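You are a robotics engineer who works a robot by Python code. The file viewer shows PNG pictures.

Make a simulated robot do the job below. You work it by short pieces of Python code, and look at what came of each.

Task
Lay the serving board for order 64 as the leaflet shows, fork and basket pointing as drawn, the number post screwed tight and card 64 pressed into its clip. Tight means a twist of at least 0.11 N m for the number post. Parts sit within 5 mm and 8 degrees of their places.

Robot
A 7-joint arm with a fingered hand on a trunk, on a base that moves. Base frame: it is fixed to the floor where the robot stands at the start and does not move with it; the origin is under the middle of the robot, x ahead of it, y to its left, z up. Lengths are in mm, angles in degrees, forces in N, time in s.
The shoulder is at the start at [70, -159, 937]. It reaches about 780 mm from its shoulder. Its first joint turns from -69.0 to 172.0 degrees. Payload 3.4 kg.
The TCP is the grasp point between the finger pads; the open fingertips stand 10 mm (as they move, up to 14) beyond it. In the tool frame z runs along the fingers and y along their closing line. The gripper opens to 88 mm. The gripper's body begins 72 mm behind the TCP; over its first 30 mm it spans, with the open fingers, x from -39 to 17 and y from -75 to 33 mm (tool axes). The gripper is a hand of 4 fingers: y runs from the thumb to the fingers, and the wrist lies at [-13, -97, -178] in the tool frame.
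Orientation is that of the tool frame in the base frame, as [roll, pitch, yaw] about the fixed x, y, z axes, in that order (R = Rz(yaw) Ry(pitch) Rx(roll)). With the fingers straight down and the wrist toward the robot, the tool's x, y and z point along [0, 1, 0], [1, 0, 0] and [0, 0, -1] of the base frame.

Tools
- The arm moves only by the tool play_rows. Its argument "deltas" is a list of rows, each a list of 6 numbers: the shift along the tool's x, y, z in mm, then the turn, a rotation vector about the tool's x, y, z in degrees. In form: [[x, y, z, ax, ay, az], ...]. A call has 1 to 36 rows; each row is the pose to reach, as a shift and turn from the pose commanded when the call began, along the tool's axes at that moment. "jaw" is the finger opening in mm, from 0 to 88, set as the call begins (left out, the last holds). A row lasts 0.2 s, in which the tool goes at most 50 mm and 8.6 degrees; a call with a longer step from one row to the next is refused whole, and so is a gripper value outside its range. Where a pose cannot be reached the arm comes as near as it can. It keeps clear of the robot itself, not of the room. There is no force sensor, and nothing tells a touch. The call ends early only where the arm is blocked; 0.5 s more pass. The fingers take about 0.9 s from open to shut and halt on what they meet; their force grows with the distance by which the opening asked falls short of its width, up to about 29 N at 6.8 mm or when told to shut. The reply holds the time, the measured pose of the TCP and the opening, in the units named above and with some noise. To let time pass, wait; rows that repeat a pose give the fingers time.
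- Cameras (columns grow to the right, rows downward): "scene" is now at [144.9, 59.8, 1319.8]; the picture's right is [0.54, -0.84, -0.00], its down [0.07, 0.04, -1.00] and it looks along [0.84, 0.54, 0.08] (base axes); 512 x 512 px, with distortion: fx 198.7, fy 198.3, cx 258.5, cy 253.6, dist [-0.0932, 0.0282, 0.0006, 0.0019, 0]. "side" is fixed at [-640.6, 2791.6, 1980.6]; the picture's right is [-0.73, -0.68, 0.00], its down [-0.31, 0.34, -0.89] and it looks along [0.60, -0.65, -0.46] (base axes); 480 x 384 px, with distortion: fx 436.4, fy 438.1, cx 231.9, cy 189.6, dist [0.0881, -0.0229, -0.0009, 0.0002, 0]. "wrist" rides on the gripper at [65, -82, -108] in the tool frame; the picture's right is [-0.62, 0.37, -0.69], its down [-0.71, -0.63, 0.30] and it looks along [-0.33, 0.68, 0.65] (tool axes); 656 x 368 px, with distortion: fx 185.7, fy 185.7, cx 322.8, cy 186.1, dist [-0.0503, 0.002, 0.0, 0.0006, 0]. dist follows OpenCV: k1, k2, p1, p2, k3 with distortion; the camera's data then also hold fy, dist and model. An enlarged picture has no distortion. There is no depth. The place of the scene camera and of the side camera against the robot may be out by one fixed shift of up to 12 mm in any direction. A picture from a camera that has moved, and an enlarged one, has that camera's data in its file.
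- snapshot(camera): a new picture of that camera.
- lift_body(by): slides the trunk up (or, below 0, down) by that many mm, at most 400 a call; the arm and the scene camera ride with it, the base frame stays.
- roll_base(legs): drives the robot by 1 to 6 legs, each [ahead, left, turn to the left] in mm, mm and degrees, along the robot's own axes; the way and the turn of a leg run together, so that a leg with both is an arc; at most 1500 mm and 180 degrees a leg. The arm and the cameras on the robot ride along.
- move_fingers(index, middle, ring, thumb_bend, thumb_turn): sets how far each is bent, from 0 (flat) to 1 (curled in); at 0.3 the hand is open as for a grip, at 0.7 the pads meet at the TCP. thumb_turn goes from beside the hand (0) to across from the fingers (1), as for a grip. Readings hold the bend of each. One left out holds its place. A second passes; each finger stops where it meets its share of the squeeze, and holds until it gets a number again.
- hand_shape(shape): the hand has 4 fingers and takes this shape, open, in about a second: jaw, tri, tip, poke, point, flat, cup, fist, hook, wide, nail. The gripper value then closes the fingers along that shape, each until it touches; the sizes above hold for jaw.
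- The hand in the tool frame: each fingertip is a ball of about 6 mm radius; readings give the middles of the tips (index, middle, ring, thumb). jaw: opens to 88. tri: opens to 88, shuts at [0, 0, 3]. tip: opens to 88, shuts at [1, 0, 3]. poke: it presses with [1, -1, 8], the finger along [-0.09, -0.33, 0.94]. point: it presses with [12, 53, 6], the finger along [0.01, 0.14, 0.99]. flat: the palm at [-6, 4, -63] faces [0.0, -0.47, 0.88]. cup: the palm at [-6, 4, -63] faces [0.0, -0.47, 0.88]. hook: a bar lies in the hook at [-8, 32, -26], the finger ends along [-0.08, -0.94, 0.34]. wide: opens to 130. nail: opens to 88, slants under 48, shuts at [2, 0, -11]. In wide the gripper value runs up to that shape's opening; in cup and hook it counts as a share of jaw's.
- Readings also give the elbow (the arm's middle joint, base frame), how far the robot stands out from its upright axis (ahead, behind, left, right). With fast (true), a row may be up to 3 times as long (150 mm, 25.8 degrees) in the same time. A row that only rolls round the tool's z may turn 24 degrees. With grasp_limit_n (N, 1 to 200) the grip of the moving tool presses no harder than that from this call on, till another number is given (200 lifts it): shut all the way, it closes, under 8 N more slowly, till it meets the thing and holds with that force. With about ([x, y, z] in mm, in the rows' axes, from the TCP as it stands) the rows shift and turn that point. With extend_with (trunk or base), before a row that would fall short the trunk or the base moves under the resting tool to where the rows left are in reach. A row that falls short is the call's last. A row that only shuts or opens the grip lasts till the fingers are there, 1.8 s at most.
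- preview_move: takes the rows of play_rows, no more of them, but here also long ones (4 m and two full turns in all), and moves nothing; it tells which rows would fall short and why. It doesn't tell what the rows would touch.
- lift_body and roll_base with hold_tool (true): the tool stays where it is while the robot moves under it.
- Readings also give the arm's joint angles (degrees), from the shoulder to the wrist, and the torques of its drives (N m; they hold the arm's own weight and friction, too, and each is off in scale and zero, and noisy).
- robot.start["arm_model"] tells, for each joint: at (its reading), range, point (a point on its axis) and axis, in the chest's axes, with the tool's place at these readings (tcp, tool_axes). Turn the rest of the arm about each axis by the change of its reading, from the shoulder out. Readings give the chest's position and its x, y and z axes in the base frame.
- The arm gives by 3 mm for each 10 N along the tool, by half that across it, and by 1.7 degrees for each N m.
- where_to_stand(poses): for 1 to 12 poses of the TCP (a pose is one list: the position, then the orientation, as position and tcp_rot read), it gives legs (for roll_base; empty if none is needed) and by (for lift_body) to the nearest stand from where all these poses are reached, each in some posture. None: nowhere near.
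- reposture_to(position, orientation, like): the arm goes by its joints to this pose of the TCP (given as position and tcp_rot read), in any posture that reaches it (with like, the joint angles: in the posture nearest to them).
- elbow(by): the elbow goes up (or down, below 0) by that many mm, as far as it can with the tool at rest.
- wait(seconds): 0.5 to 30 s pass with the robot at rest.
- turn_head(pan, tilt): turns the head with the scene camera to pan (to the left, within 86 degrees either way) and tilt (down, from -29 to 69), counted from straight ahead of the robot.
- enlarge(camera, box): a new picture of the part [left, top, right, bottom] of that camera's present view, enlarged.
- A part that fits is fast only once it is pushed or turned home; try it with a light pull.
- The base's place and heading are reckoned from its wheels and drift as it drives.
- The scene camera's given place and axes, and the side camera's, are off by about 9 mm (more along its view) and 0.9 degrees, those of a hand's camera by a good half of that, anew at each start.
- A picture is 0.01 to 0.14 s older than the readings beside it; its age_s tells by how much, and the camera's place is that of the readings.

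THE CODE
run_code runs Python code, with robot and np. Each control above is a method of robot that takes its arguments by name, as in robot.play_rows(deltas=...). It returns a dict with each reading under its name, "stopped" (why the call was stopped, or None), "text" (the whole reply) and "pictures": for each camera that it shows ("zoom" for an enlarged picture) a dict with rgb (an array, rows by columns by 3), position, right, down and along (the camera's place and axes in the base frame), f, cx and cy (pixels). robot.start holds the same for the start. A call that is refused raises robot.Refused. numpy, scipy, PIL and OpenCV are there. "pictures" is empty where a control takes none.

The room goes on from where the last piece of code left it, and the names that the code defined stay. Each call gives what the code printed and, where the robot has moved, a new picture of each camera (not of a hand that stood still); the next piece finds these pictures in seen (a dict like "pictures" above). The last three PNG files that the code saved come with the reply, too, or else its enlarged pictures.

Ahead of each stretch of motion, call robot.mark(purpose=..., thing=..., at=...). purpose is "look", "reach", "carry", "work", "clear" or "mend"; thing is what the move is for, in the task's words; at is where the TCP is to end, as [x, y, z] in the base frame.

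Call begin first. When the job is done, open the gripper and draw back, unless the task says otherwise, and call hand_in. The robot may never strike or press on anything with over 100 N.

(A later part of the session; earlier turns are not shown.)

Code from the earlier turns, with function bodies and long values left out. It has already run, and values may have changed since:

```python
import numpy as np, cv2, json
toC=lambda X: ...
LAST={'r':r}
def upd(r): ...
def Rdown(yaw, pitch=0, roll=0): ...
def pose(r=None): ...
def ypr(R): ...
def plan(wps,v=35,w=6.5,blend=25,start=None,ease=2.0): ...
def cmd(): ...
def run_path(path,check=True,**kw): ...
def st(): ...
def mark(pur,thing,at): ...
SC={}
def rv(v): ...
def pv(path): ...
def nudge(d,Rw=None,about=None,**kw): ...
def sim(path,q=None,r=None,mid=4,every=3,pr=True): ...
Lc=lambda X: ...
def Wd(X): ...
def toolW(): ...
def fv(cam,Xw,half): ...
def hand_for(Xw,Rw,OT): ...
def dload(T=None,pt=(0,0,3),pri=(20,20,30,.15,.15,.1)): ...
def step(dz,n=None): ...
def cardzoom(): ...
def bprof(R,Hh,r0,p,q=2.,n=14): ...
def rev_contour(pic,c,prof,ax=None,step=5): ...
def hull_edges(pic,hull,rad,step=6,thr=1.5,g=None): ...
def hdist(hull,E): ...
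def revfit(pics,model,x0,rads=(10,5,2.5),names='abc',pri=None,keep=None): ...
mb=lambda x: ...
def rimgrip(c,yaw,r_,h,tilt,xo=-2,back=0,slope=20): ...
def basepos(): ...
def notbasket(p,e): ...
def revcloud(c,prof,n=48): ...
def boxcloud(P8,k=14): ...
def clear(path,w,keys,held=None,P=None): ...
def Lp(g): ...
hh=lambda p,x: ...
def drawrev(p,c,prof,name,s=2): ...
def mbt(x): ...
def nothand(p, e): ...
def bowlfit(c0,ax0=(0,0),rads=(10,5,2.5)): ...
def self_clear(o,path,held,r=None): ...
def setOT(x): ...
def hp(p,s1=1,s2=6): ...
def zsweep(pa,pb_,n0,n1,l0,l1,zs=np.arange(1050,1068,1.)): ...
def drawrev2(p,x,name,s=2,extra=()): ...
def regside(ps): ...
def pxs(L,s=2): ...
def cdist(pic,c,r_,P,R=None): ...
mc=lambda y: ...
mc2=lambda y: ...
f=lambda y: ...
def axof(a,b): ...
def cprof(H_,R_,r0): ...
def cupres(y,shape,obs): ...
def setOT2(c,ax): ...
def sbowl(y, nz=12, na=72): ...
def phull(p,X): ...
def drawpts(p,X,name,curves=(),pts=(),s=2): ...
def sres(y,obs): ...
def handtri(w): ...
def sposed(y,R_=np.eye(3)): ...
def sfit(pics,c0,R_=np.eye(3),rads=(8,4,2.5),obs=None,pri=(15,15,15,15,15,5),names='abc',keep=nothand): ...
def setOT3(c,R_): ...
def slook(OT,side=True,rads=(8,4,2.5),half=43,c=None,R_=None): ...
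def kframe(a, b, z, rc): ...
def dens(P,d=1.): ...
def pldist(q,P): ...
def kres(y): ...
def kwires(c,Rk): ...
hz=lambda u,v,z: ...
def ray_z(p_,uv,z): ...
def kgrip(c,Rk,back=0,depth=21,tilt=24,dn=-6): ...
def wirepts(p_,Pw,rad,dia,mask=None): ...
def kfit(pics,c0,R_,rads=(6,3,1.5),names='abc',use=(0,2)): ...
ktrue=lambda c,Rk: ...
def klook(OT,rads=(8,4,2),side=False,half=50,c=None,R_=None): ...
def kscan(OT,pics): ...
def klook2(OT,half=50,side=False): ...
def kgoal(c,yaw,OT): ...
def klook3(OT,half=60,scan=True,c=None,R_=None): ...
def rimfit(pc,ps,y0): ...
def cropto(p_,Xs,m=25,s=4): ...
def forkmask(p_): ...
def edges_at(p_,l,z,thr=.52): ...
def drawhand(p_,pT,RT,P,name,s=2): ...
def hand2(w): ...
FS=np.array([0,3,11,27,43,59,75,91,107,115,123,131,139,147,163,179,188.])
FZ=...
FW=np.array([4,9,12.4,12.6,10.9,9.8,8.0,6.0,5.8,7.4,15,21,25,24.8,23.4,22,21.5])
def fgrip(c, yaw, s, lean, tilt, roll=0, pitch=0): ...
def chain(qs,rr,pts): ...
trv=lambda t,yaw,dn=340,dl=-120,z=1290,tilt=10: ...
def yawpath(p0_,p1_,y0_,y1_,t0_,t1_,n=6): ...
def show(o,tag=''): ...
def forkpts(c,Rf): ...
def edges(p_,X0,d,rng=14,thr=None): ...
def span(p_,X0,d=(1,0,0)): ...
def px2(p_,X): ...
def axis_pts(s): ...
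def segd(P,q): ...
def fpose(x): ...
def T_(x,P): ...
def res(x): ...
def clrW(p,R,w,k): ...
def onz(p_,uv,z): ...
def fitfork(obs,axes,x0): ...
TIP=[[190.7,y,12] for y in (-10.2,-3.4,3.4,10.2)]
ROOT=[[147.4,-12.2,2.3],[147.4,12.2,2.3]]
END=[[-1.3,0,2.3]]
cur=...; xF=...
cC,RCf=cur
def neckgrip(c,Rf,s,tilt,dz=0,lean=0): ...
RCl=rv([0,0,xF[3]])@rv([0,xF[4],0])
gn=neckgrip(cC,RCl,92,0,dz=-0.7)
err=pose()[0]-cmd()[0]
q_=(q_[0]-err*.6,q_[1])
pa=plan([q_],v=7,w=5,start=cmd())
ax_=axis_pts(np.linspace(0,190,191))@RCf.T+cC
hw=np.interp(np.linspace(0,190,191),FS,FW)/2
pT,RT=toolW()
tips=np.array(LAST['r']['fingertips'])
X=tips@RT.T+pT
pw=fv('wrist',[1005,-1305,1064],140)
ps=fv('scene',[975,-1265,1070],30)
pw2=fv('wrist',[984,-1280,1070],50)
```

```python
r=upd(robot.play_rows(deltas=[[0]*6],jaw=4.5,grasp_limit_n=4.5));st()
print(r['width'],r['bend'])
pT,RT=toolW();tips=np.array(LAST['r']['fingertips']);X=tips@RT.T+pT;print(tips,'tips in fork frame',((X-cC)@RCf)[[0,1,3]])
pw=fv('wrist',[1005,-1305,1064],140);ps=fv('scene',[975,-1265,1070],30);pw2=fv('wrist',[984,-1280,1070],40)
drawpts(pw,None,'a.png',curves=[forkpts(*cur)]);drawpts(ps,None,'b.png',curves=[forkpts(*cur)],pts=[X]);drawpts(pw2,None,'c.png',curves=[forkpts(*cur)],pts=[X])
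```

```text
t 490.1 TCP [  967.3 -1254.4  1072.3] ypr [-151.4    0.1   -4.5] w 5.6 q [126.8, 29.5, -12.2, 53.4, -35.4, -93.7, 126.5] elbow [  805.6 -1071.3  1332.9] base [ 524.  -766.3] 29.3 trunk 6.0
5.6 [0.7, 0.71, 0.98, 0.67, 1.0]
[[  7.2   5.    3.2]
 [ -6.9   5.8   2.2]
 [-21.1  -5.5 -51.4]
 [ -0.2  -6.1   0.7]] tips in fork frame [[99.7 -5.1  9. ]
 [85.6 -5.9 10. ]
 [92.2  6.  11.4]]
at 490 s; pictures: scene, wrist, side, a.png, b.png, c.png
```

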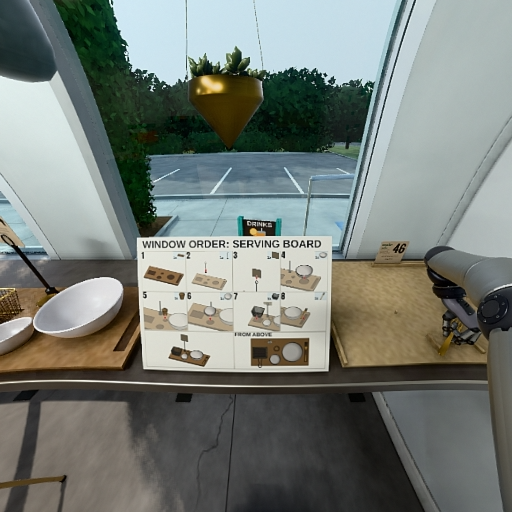

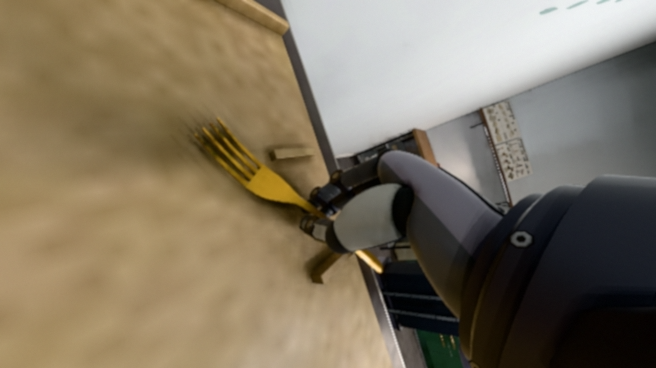

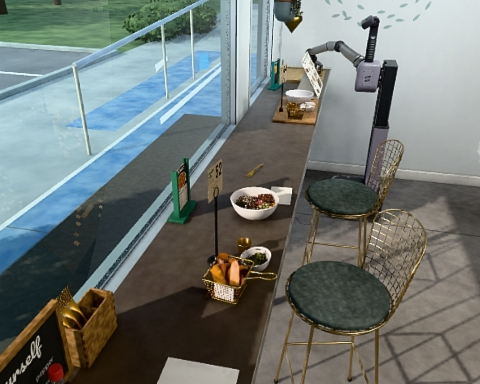

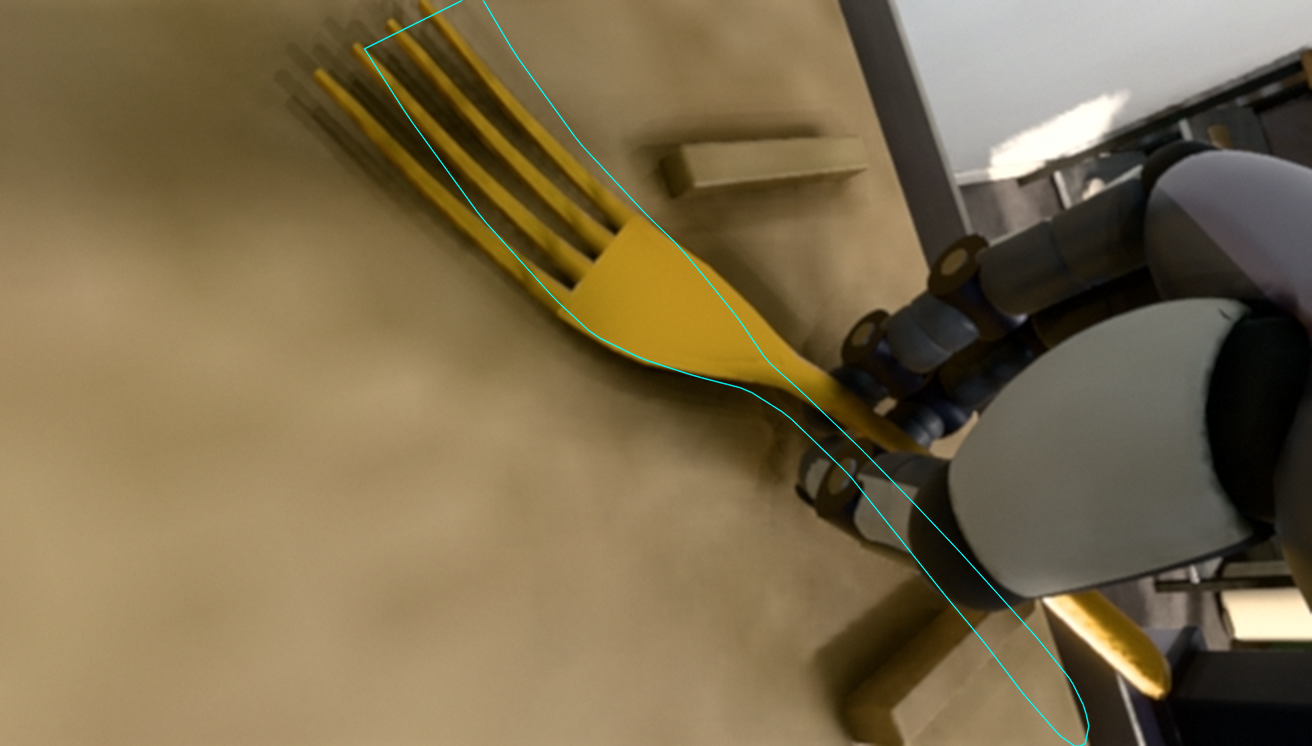

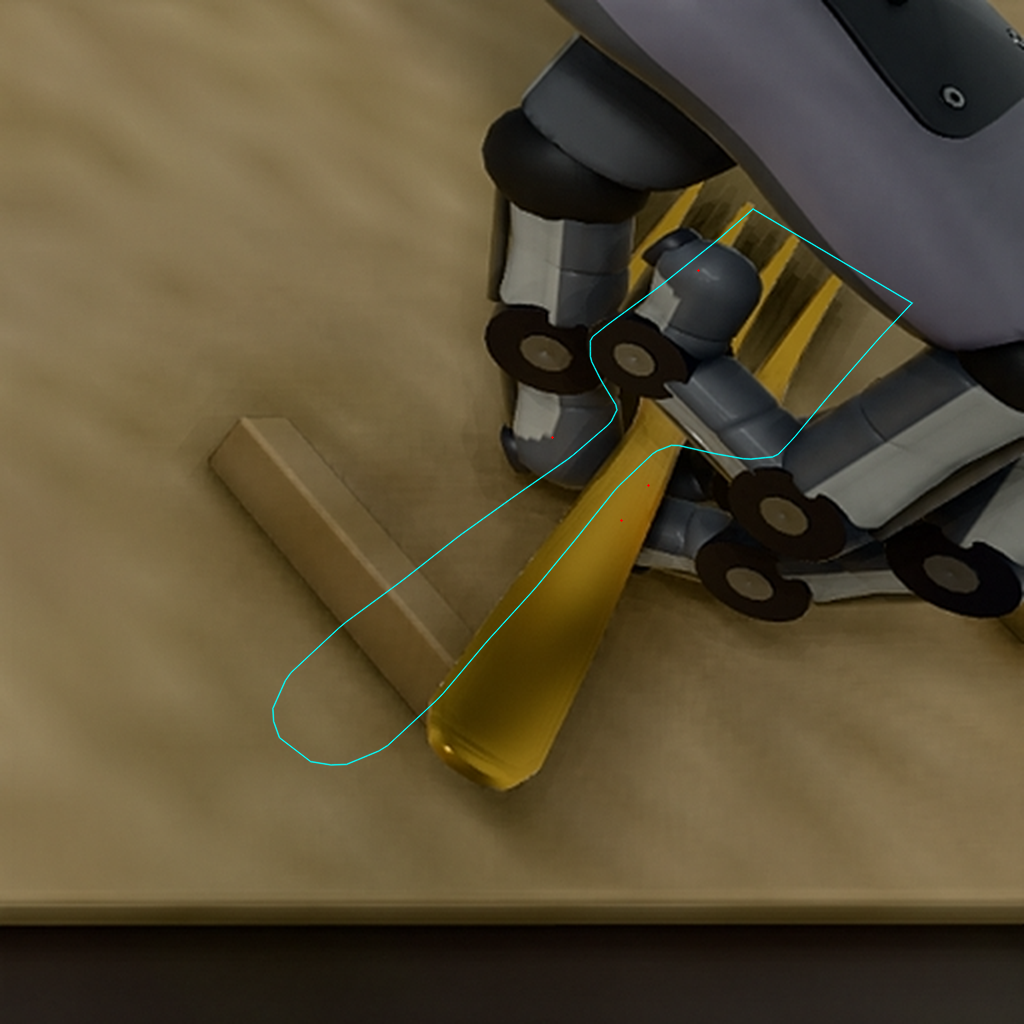

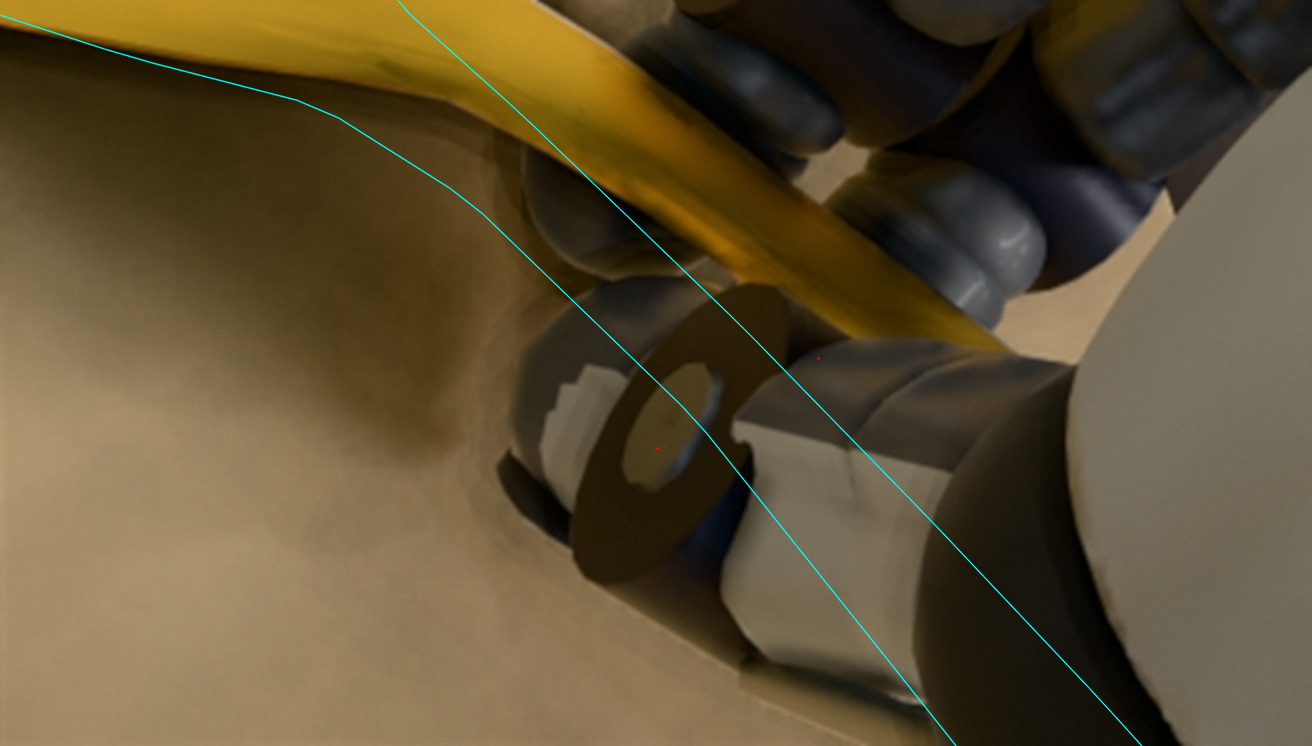

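```python
xF,cur=fitfork([(pw,TIP[1:],[(390,22),(355,45),(316,71)]),(pw,ROOT,[(639,217),(560,313)]),(ps,END,[(462,770)]),(pw,END,[(1163,696)]),(ps,TIP[1:],[(796,237),(750,205),(701,181)])],
  [(pw2,(40,125),[(500,50),(620,128),(780,236),(920,330)]),(ps,(0,125),[(530,650),(580,552),(630,482),(660,428)])],[980,-1261,1078,-55,10,0])
c3,R3=cur
for s in (78,85,92,99,106): print(s,RT.T@(c3+R3@[s,0,np.interp(s,FS,FZ)]-pT))
print('tips in fork frame',((X-c3)@R3)[[0,1,3]])
print(c3+np.array([[147,-12.3,1.3],[147,12.3,1.3],[160,-11.5,2],[160,11.5,2]])@R3.T)
drawpts(pw,None,'a.png',curves=[forkpts(*cur)]);drawpts(ps,None,'b.png',curves=[forkpts(*cur)],pts=[X])
p4=fv('scene',X[[0,1,3]].mean(0),10);drawpts(p4,None,'c.png',curves=[forkpts(*cur)],pts=[X])
```

```text
[  967.7 -1263.9  1081.5   -55.3    10.      4.6] [ -1.   1.  -1.  -0.   1.  -2.   4.   2.   8.   2.  -1.  -8.   5. -13.
   4.  -2.   1.   1.   1.  -3.  -4.   5.  -1. -11.   1.   9.   2.   1.]
0 [  928.2 -1205.9  1086.8] [-92.7  12.4  -7.2]
42 [  951.9 -1240.9  1084.3] [-50.7   8.1  -8. ]
70 [  967.7 -1264.   1081.7] [-22.7   5.3  -7.6]
90 [  978.9 -1280.5  1079.6] [-2.8  3.2 -7.1]
145 [ 1009.4 -1323.2  1060.6] [50.6 -3.3  7.8]
190 [ 1034.9 -1361.5  1062.3] [96.2 -7.6  2.5]
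78 [-14.7   4.4  -7.4]
85 [-7.8  3.7 -7.2]
92 [-0.8  3.  -6.9]
99 [ 6.1  2.2 -5.9]
106 [13.   1.4 -4.9]
tips in fork frame [[100.7  -3.5   1.8]
 [ 86.5  -2.8   1.4]
 [ 94.3   8.4   2.9]]
[[ 1000.4 -1331.6  1059.3]
 [ 1020.7 -1318.   1061.2]
 [ 1008.3 -1341.9  1057.7]
 [ 1027.4 -1329.1  1059.6]]
at 490 s; pictures: a.png, b.png, c.png
```

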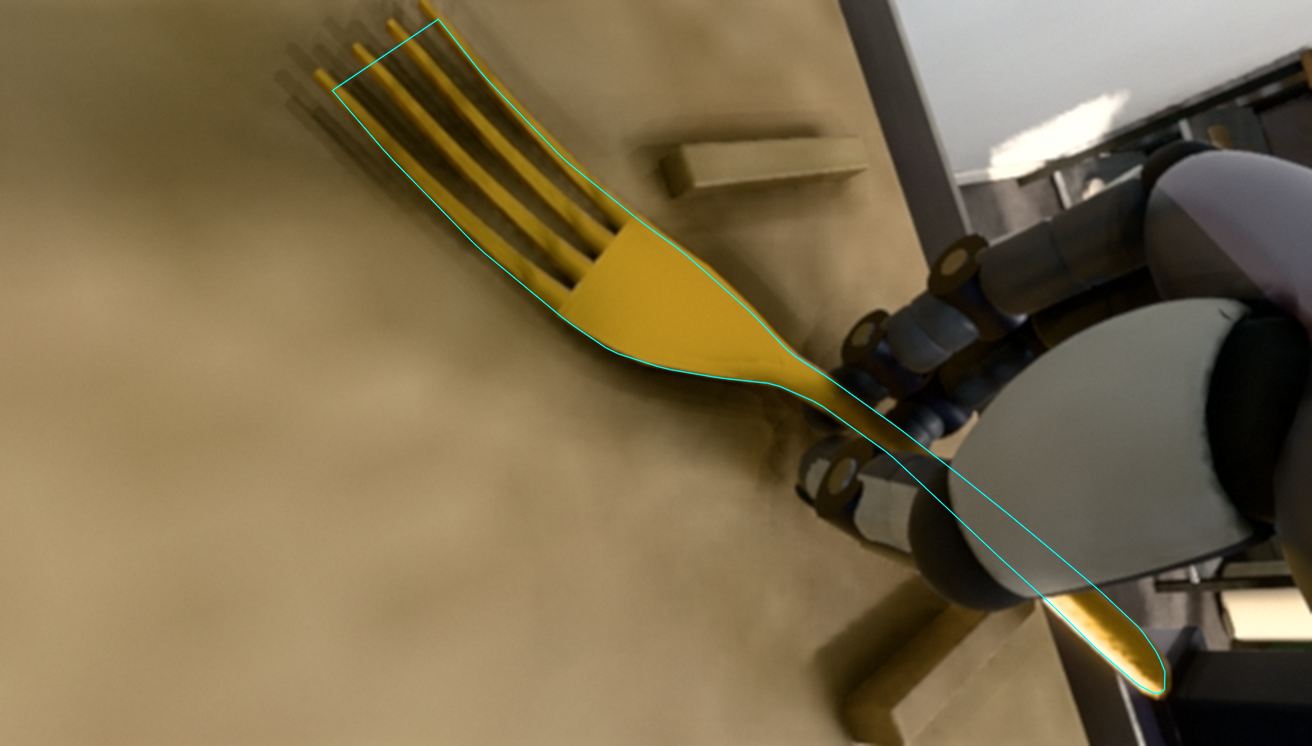

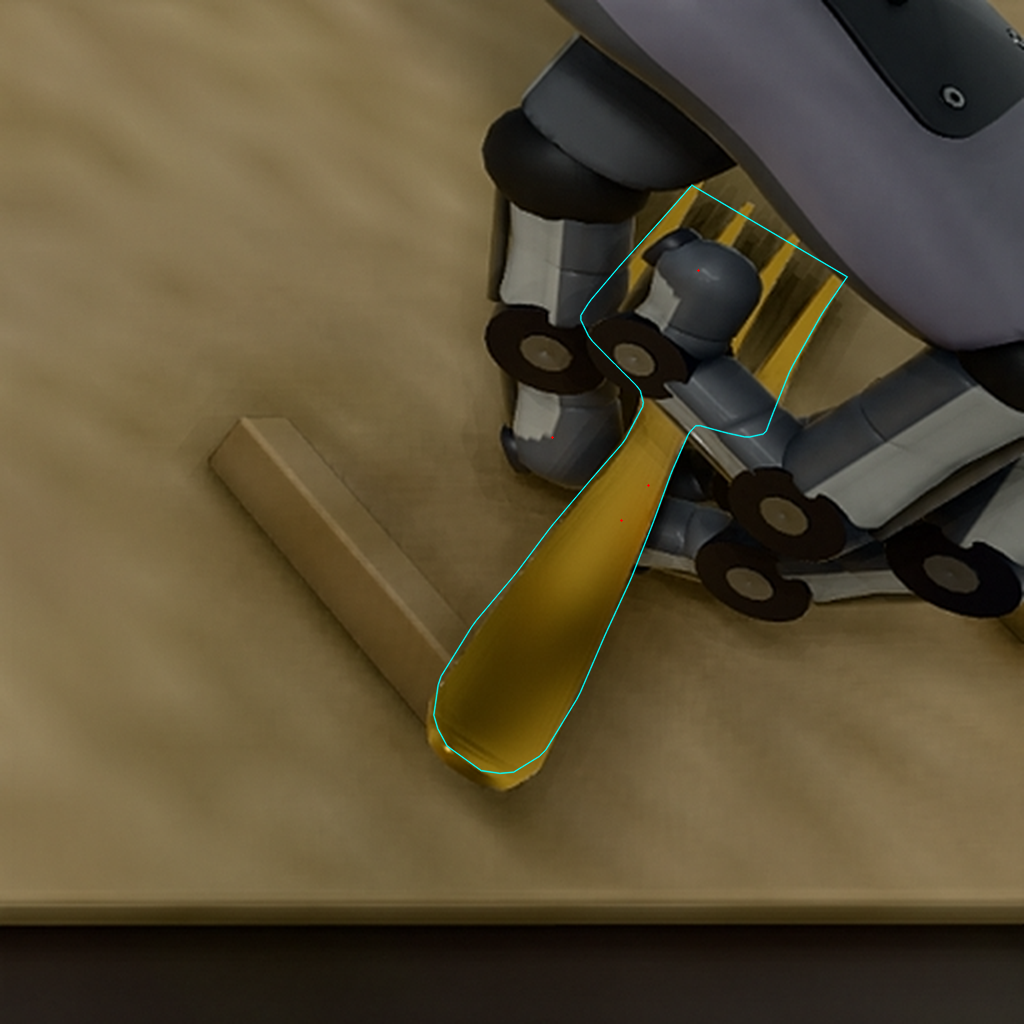

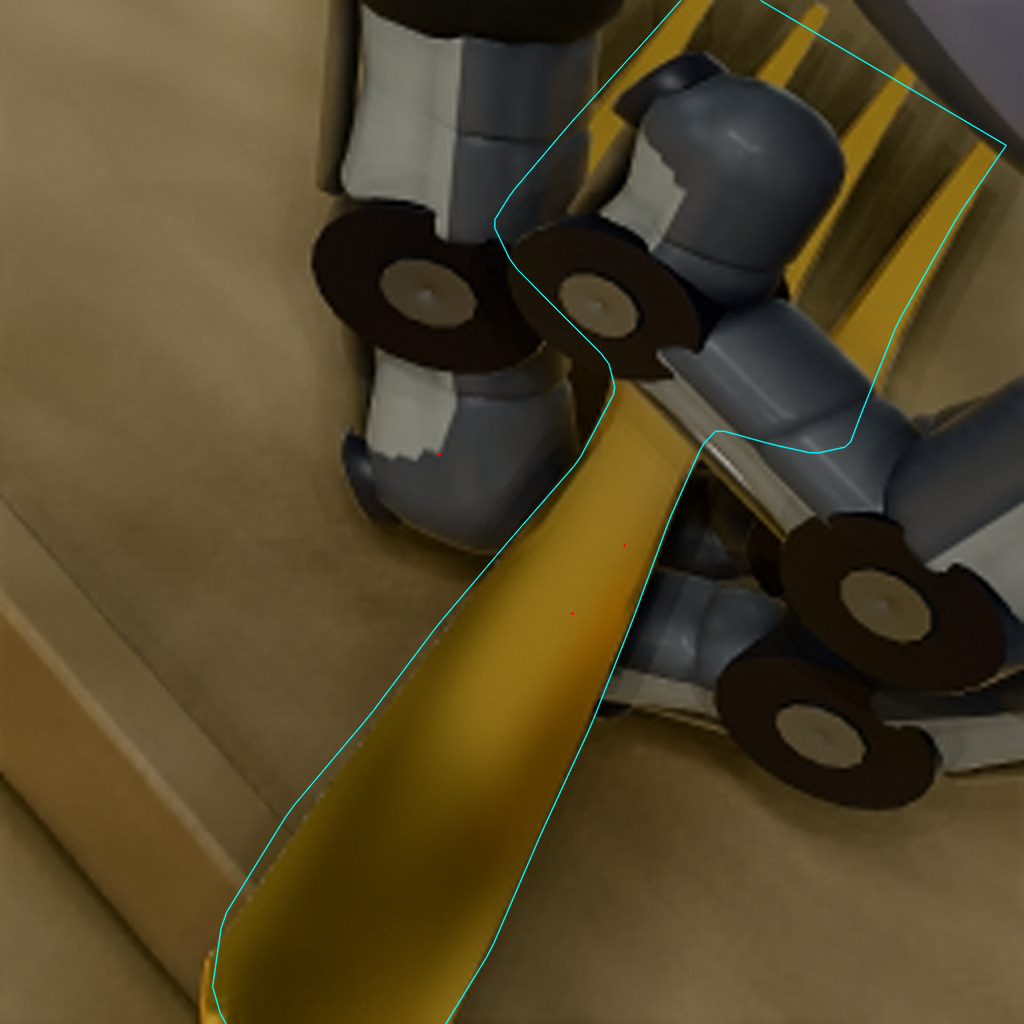

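```python
p_,R_=cmd()
mark('mend','fork',p_+[0,0,1])
run_path([(p_+[0,0,1.0],R_)],grasp_limit_n=2)
r=upd(robot.move_fingers(index=.64,middle=.64,thumb_bend=.645));st()
print(r['width'],r['bend'],r['shape'])
pT,RT=toolW();tips=np.array(LAST['r']['fingertips']);X=tips@RT.T+pT;print(tips,'tips in fork frame',((X-cC)@RCf)[[0,1,3]])
cur=(cC,RCf)
pw=fv('wrist',[1000,-1298,1064],150);ps=fv('scene',[975,-1265,1070],30);pw2=fv('wrist',[984,-1280,1070],40)
drawpts(pw,None,'a.png',curves=[forkpts(*cur)]);drawpts(ps,None,'b.png',curves=[forkpts(*cur)],pts=[X]);drawpts(pw2,None,'c.png',curves=[forkpts(*cur)],pts=[X])
```

```text
t 492.4 TCP [  966.8 -1253.8  1073.1] ypr [-151.4    0.1   -4.5] w 8.9 q [126.9, 29.5, -12.3, 53.3, -35.4, -93.8, 126.5] elbow [  805.5 -1069.6  1331.7] base [ 524.  -766.3] 29.3 trunk 6.0
8.9 [0.67, 0.66, 0.97, 0.64, 1.0] fingers
[[  6.9   9.9   3.4]
 [ -6.4  11.1   3.6]
 [-21.   -6.3 -47.7]
 [  0.8 -12.6   1.9]] tips in fork frame [[ 98.5 -10.2   9.6]
 [ 85.2 -11.4   9.5]
 [ 92.3  12.4  10.8]]
at 492 s; pictures: scene, wrist, side, a.png, b.png, c.png
```

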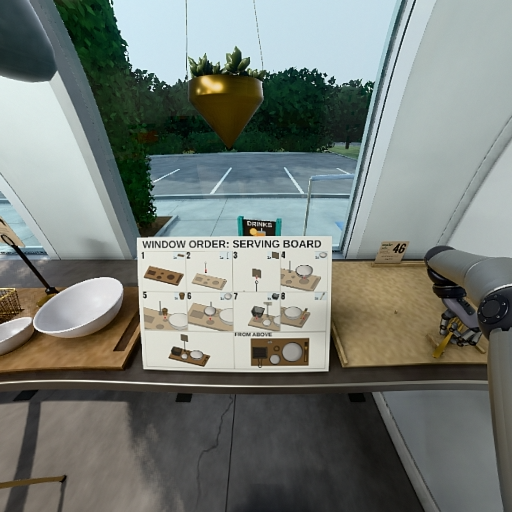

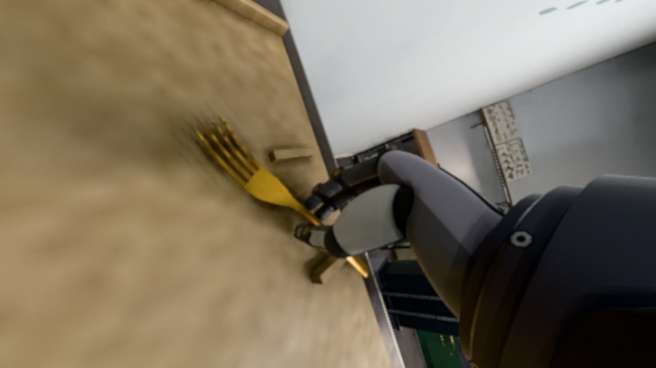

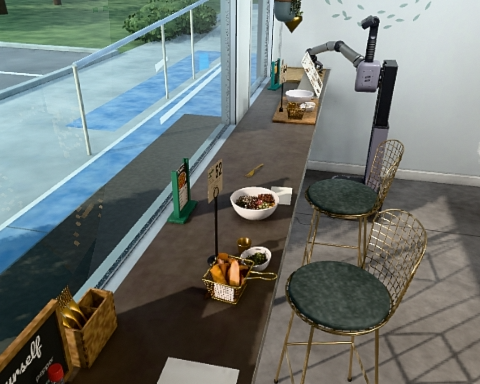

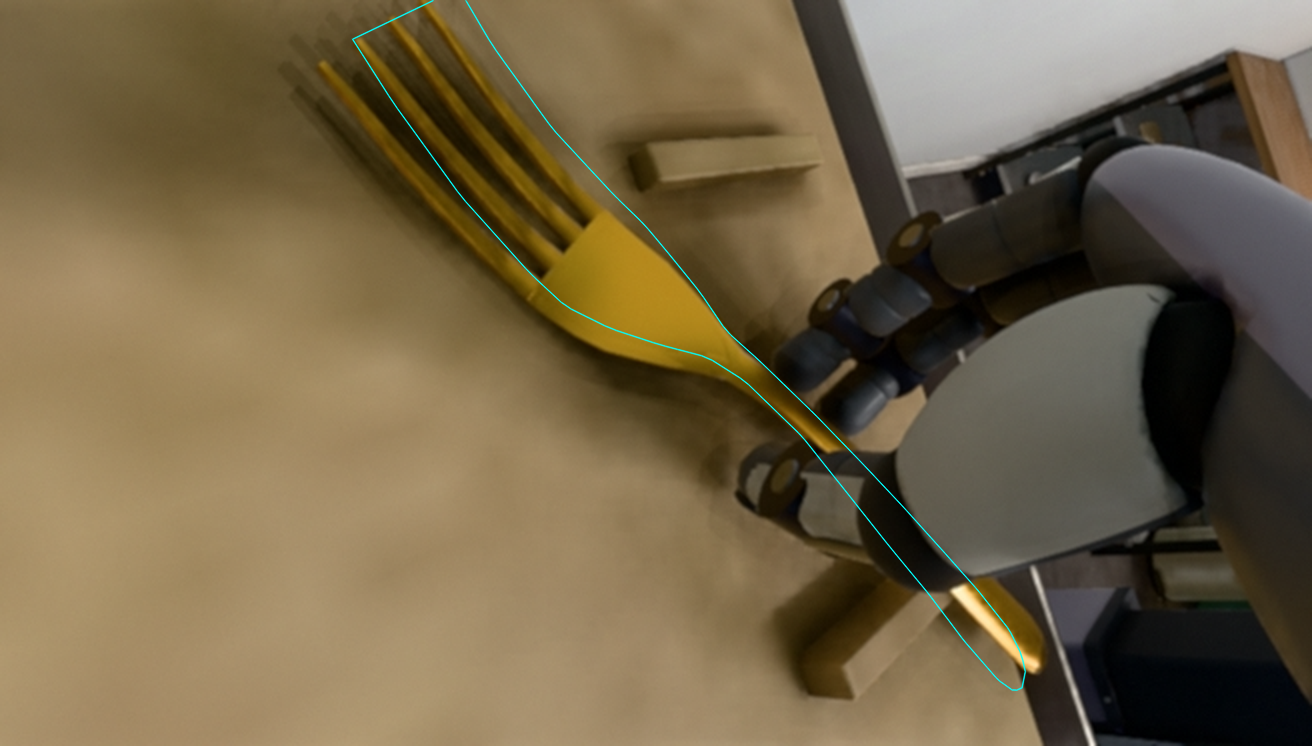

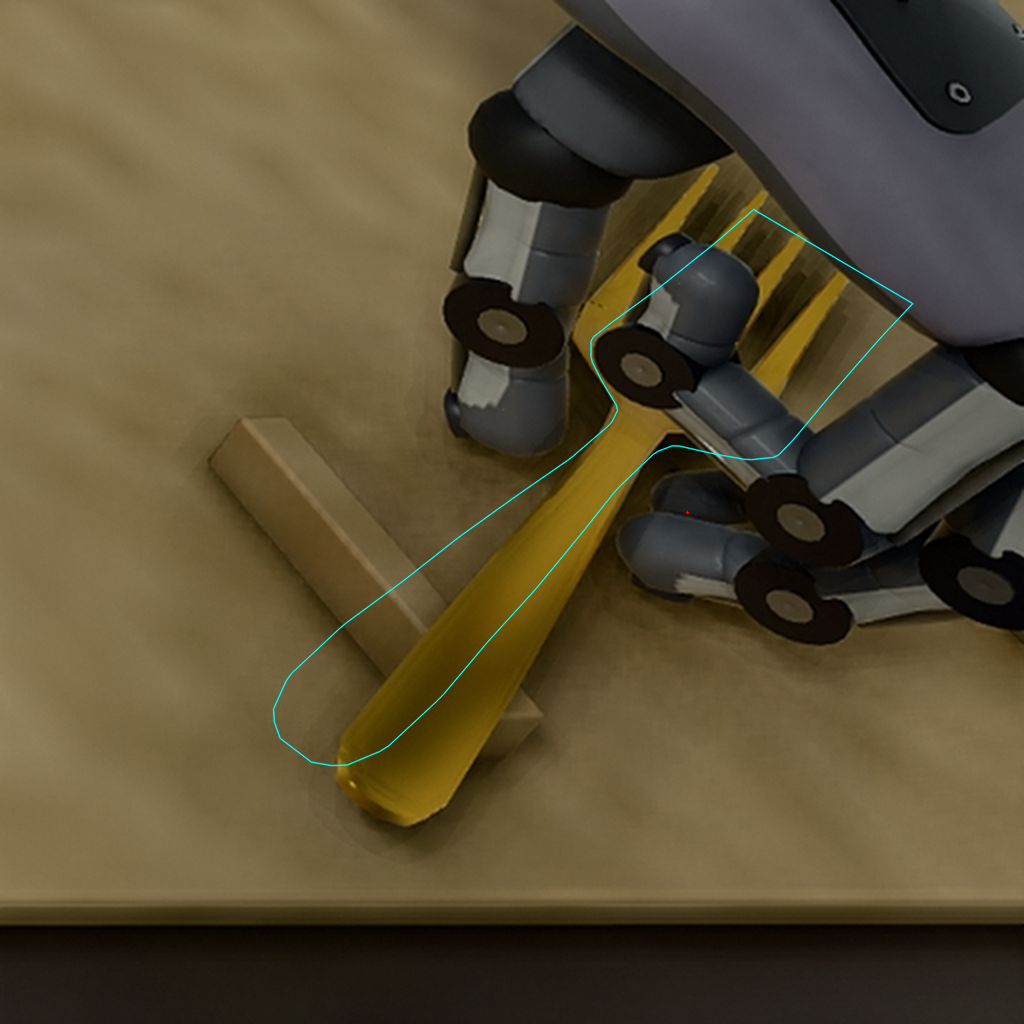

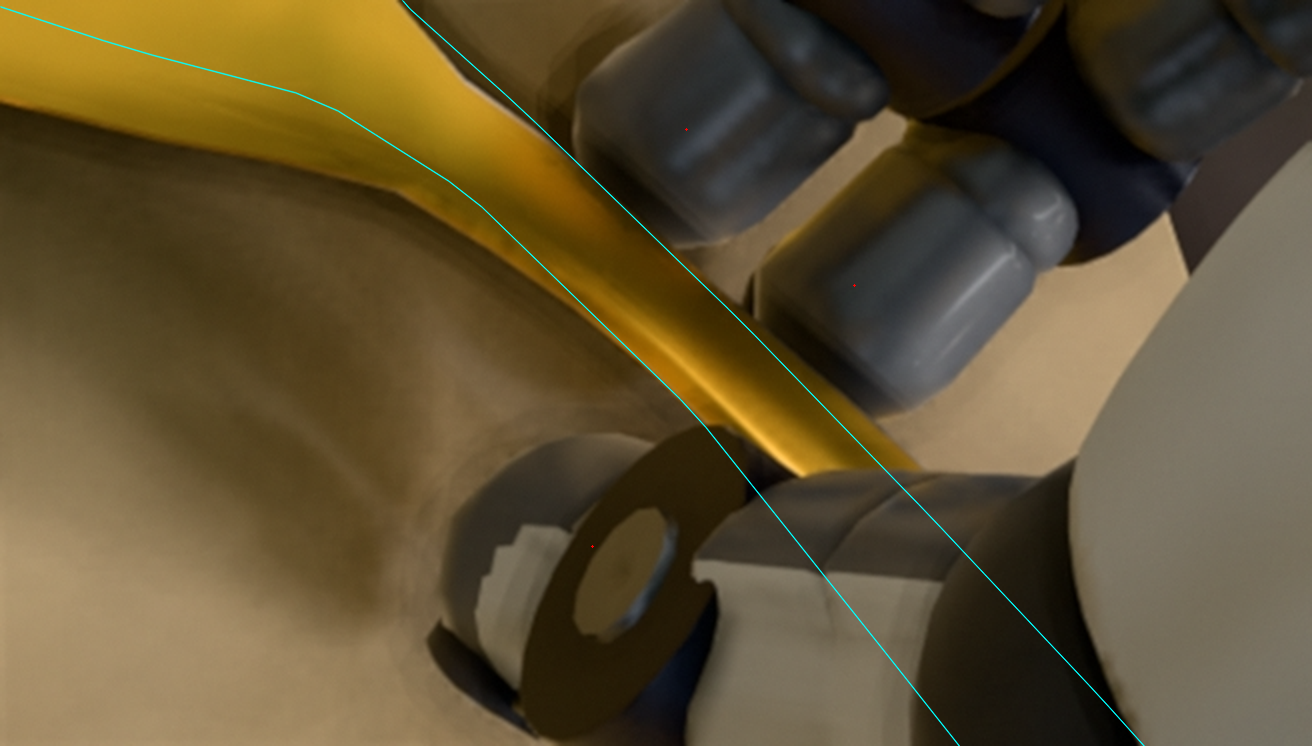

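```python
xF,cur=fitfork([(pw,TIP[1:],[(393,20),(358,40),(321,64)]),(pw,ROOT,[(603,210),(528,297)]),(ps,END,[(366,806)]),(pw,END,[(1038,670)]),(ps,TIP,[(843,272),(801,234),(764,193),(716,167)])],
  [(pw2,(40,125),[(440,140),(560,222),(700,345),(830,445)]),(ps,(0,125),[(455,690),(520,600),(580,515),(630,445)])],[972,-1261,1072,-56,5,0])
c3,R3=cur
for s in (78,85,92,99,106): print(s,RT.T@(c3+R3@[s,0,np.interp(s,FS,FZ)]-pT))
print('tips in fork frame',((X-c3)@R3)[[0,1,3]])
p4=fv('scene',X[[0,1,3]].mean(0),9)
def circ(p_,c,r):
    v=toC(p_['position'])-c;v/=np.linalg.norm(v);a=np.cross(v,[0,0,1]);a/=np.linalg.norm(a);b=np.cross(v,a);t=np.linspace(0,2*np.pi,60)
    return c+r*(np.cos(t)[:,None]*a+np.sin(t)[:,None]*b)
drawpts(p4,None,'a.png',curves=[forkpts(*cur)]+[circ(p4,X[i],6.3) for i in (0,1,3)],pts=[X])
drawpts(pw2,None,'b.png',curves=[forkpts(*cur)]+[circ(pw2,X[i],6.3) for i in (0,1,3)],pts=[X])
```

```text
[  968.3 -1260.3  1071.3   -56.4     4.5     9.5] [ -7.   0.  -3.  -2.   1.  -7.  -3.   7.   6.   3. -12.   6.   0. -17.
   5.  -5.  -0.   1. -10.  11.  -8.   6.   2.   4.  11.  -2.  -6.  -5.
  -3.  -7.]
0 [  930.4 -1201.   1069.9] [-93.8   7.9  10.6]
42 [  953.1 -1236.7  1071.4] [-51.9   4.9   5.8]
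70 [  968.3 -1260.3  1071.5] [-23.9   2.8   3.5]
90 [  979.2 -1277.1  1071.4] [-4.   1.2  2.1]
145 [ 1010.4 -1321.3  1057.6] [50.6 -5.2 11.6]
190 [ 1034.3 -1360.2  1063.7] [95.6 -7.8  2. ]
78 [-16.    2.2   2.9]
85 [-9.   1.6  2.4]
92 [-2.  1.  2.]
99 [5.  0.3 2.4]
106 [11.9 -0.3  2.7]
tips in fork frame [[100.1  -9.7  11.1]
 [ 86.7  -9.8  10.9]
 [ 96.   13.2   9. ]]
at 492 s; pictures: a.png, b.png
```

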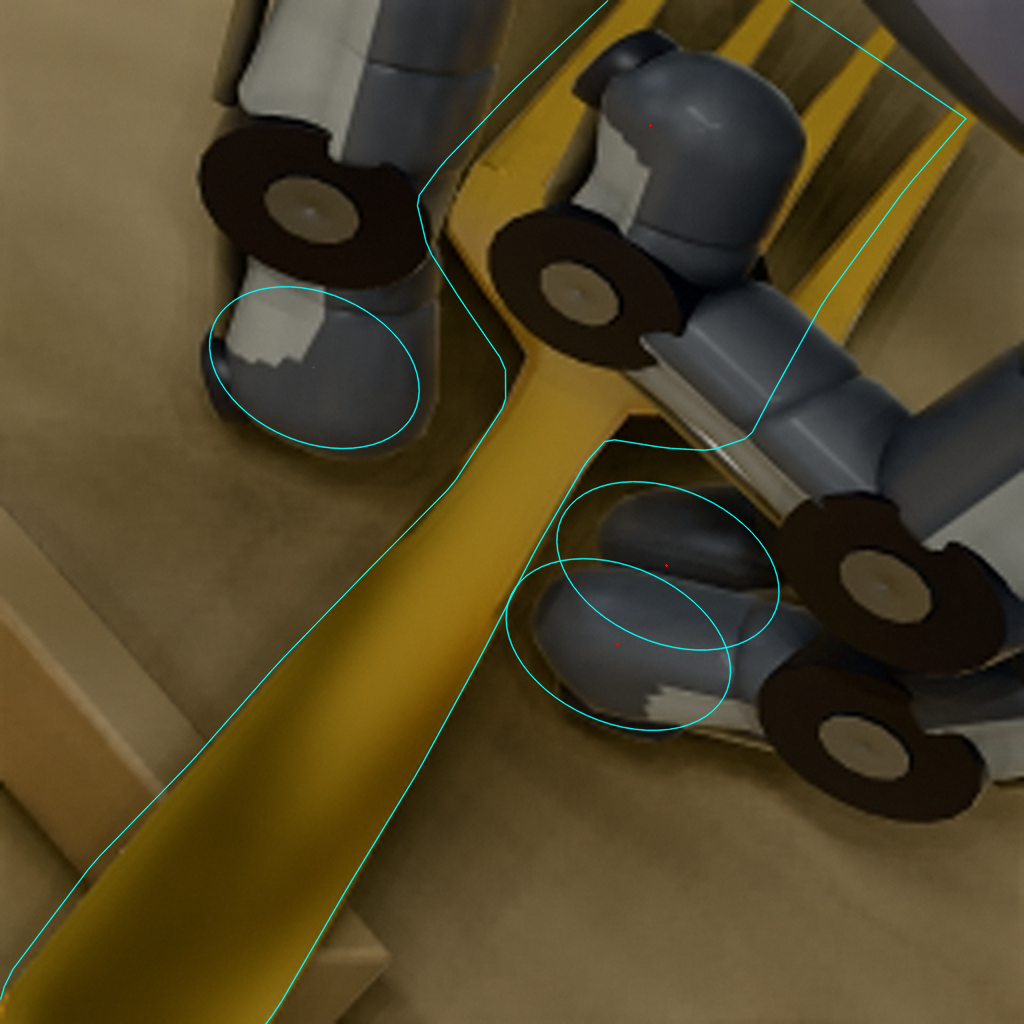

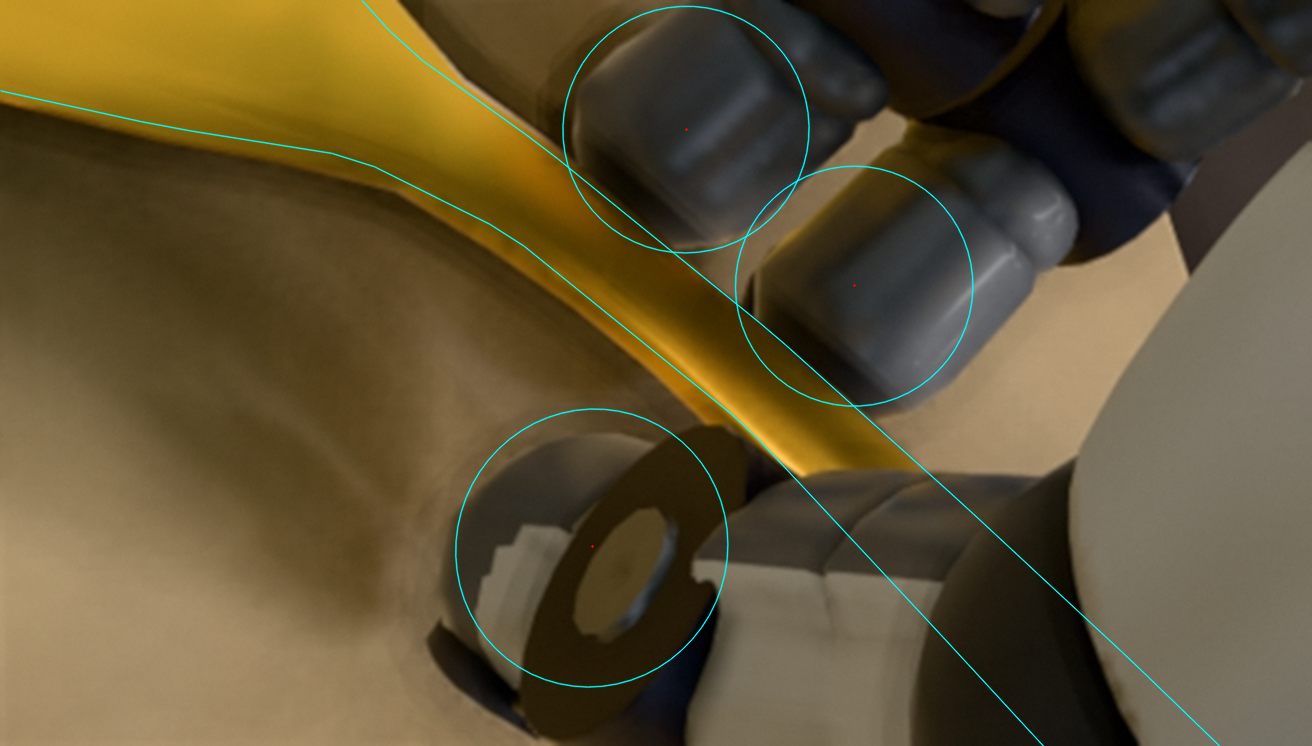

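```python
p_,R_=cmd();pM,RM=pose()
a_=Lc(c3+R3@[93,0,10.9]);xh=R_[:,0]
Rw=rv([0,0,4.5])@rv(xh*-4)
print(ypr(Rw@R_))
mark('reach','fork',p_)
nudge(R_[:,1]*0.8+[0,0,0.4],Rw,about=a_+(p_-pM),v=4,w=3,ease=1)
r=upd(robot.move_fingers(index=.675,middle=.675,thumb_bend=.675));st()
def look3(half=9):
    global pT,RT,tips,X,pw,pw2,p4
    pT,RT=toolW();tips=np.array(LAST['r']['fingertips']);X=tips@RT.T+pT;print(LAST['r']['width'],LAST['r']['bend'],tips[[0,1,3]].tolist())
    p4=fv('scene',X[[0,1,3]].mean(0),half);pw2=fv('wrist',X[[0,1,3]].mean(0),40);pw=fv('wrist',pT+RT@[15,0,3],170)
    drawpts(pw,None,'a.png',curves=[forkpts(*cur)])
    drawpts(p4,None,'b.png',curves=[forkpts(*cur)],pts=[X]);drawpts(pw2,None,'c.png',curves=[forkpts(*cur)],pts=[X])
look3()
for s in (85,92,99): print(s,RT.T@(c3+R3@[s,0,np.interp(s,FS,FZ)]-pT))
```

```text
[-146.8   -4.    -4.5]
t 493.7 TCP [  966.6 -1255.3  1072.3] ypr [-146.6   -3.7   -4.5] w 11.3 q [126.6, 28.7, -10.8, 54.9, -40.2, -93.5, 125.0] elbow [  806.7 -1066.1  1335.2] base [ 524.  -766.3] 29.3 trunk 6.0
t 494.9 TCP [  966.6 -1255.3  1072.5] ypr [-146.7   -3.7   -4.4] w 6.1 q [126.6, 28.6, -10.8, 54.9, -40.2, -93.5, 125.0] elbow [  806.7 -1066.1  1335.2] base [ 524.  -766.3] 29.3 trunk 6.0
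6.1 [0.67, 0.67, 0.97, 0.66, 1.0] [[4.8, 9.7, 3.3], [-7.0, 10.3, 2.8], [0.3, -11.0, 1.7]]
85 [-10.3  -0.2   1.9]
92 [-3.3 -0.2  1.5]
99 [ 3.7 -0.4  1.9]
at 495 s; pictures: scene, wrist, side, a.png, b.png, c.png
```

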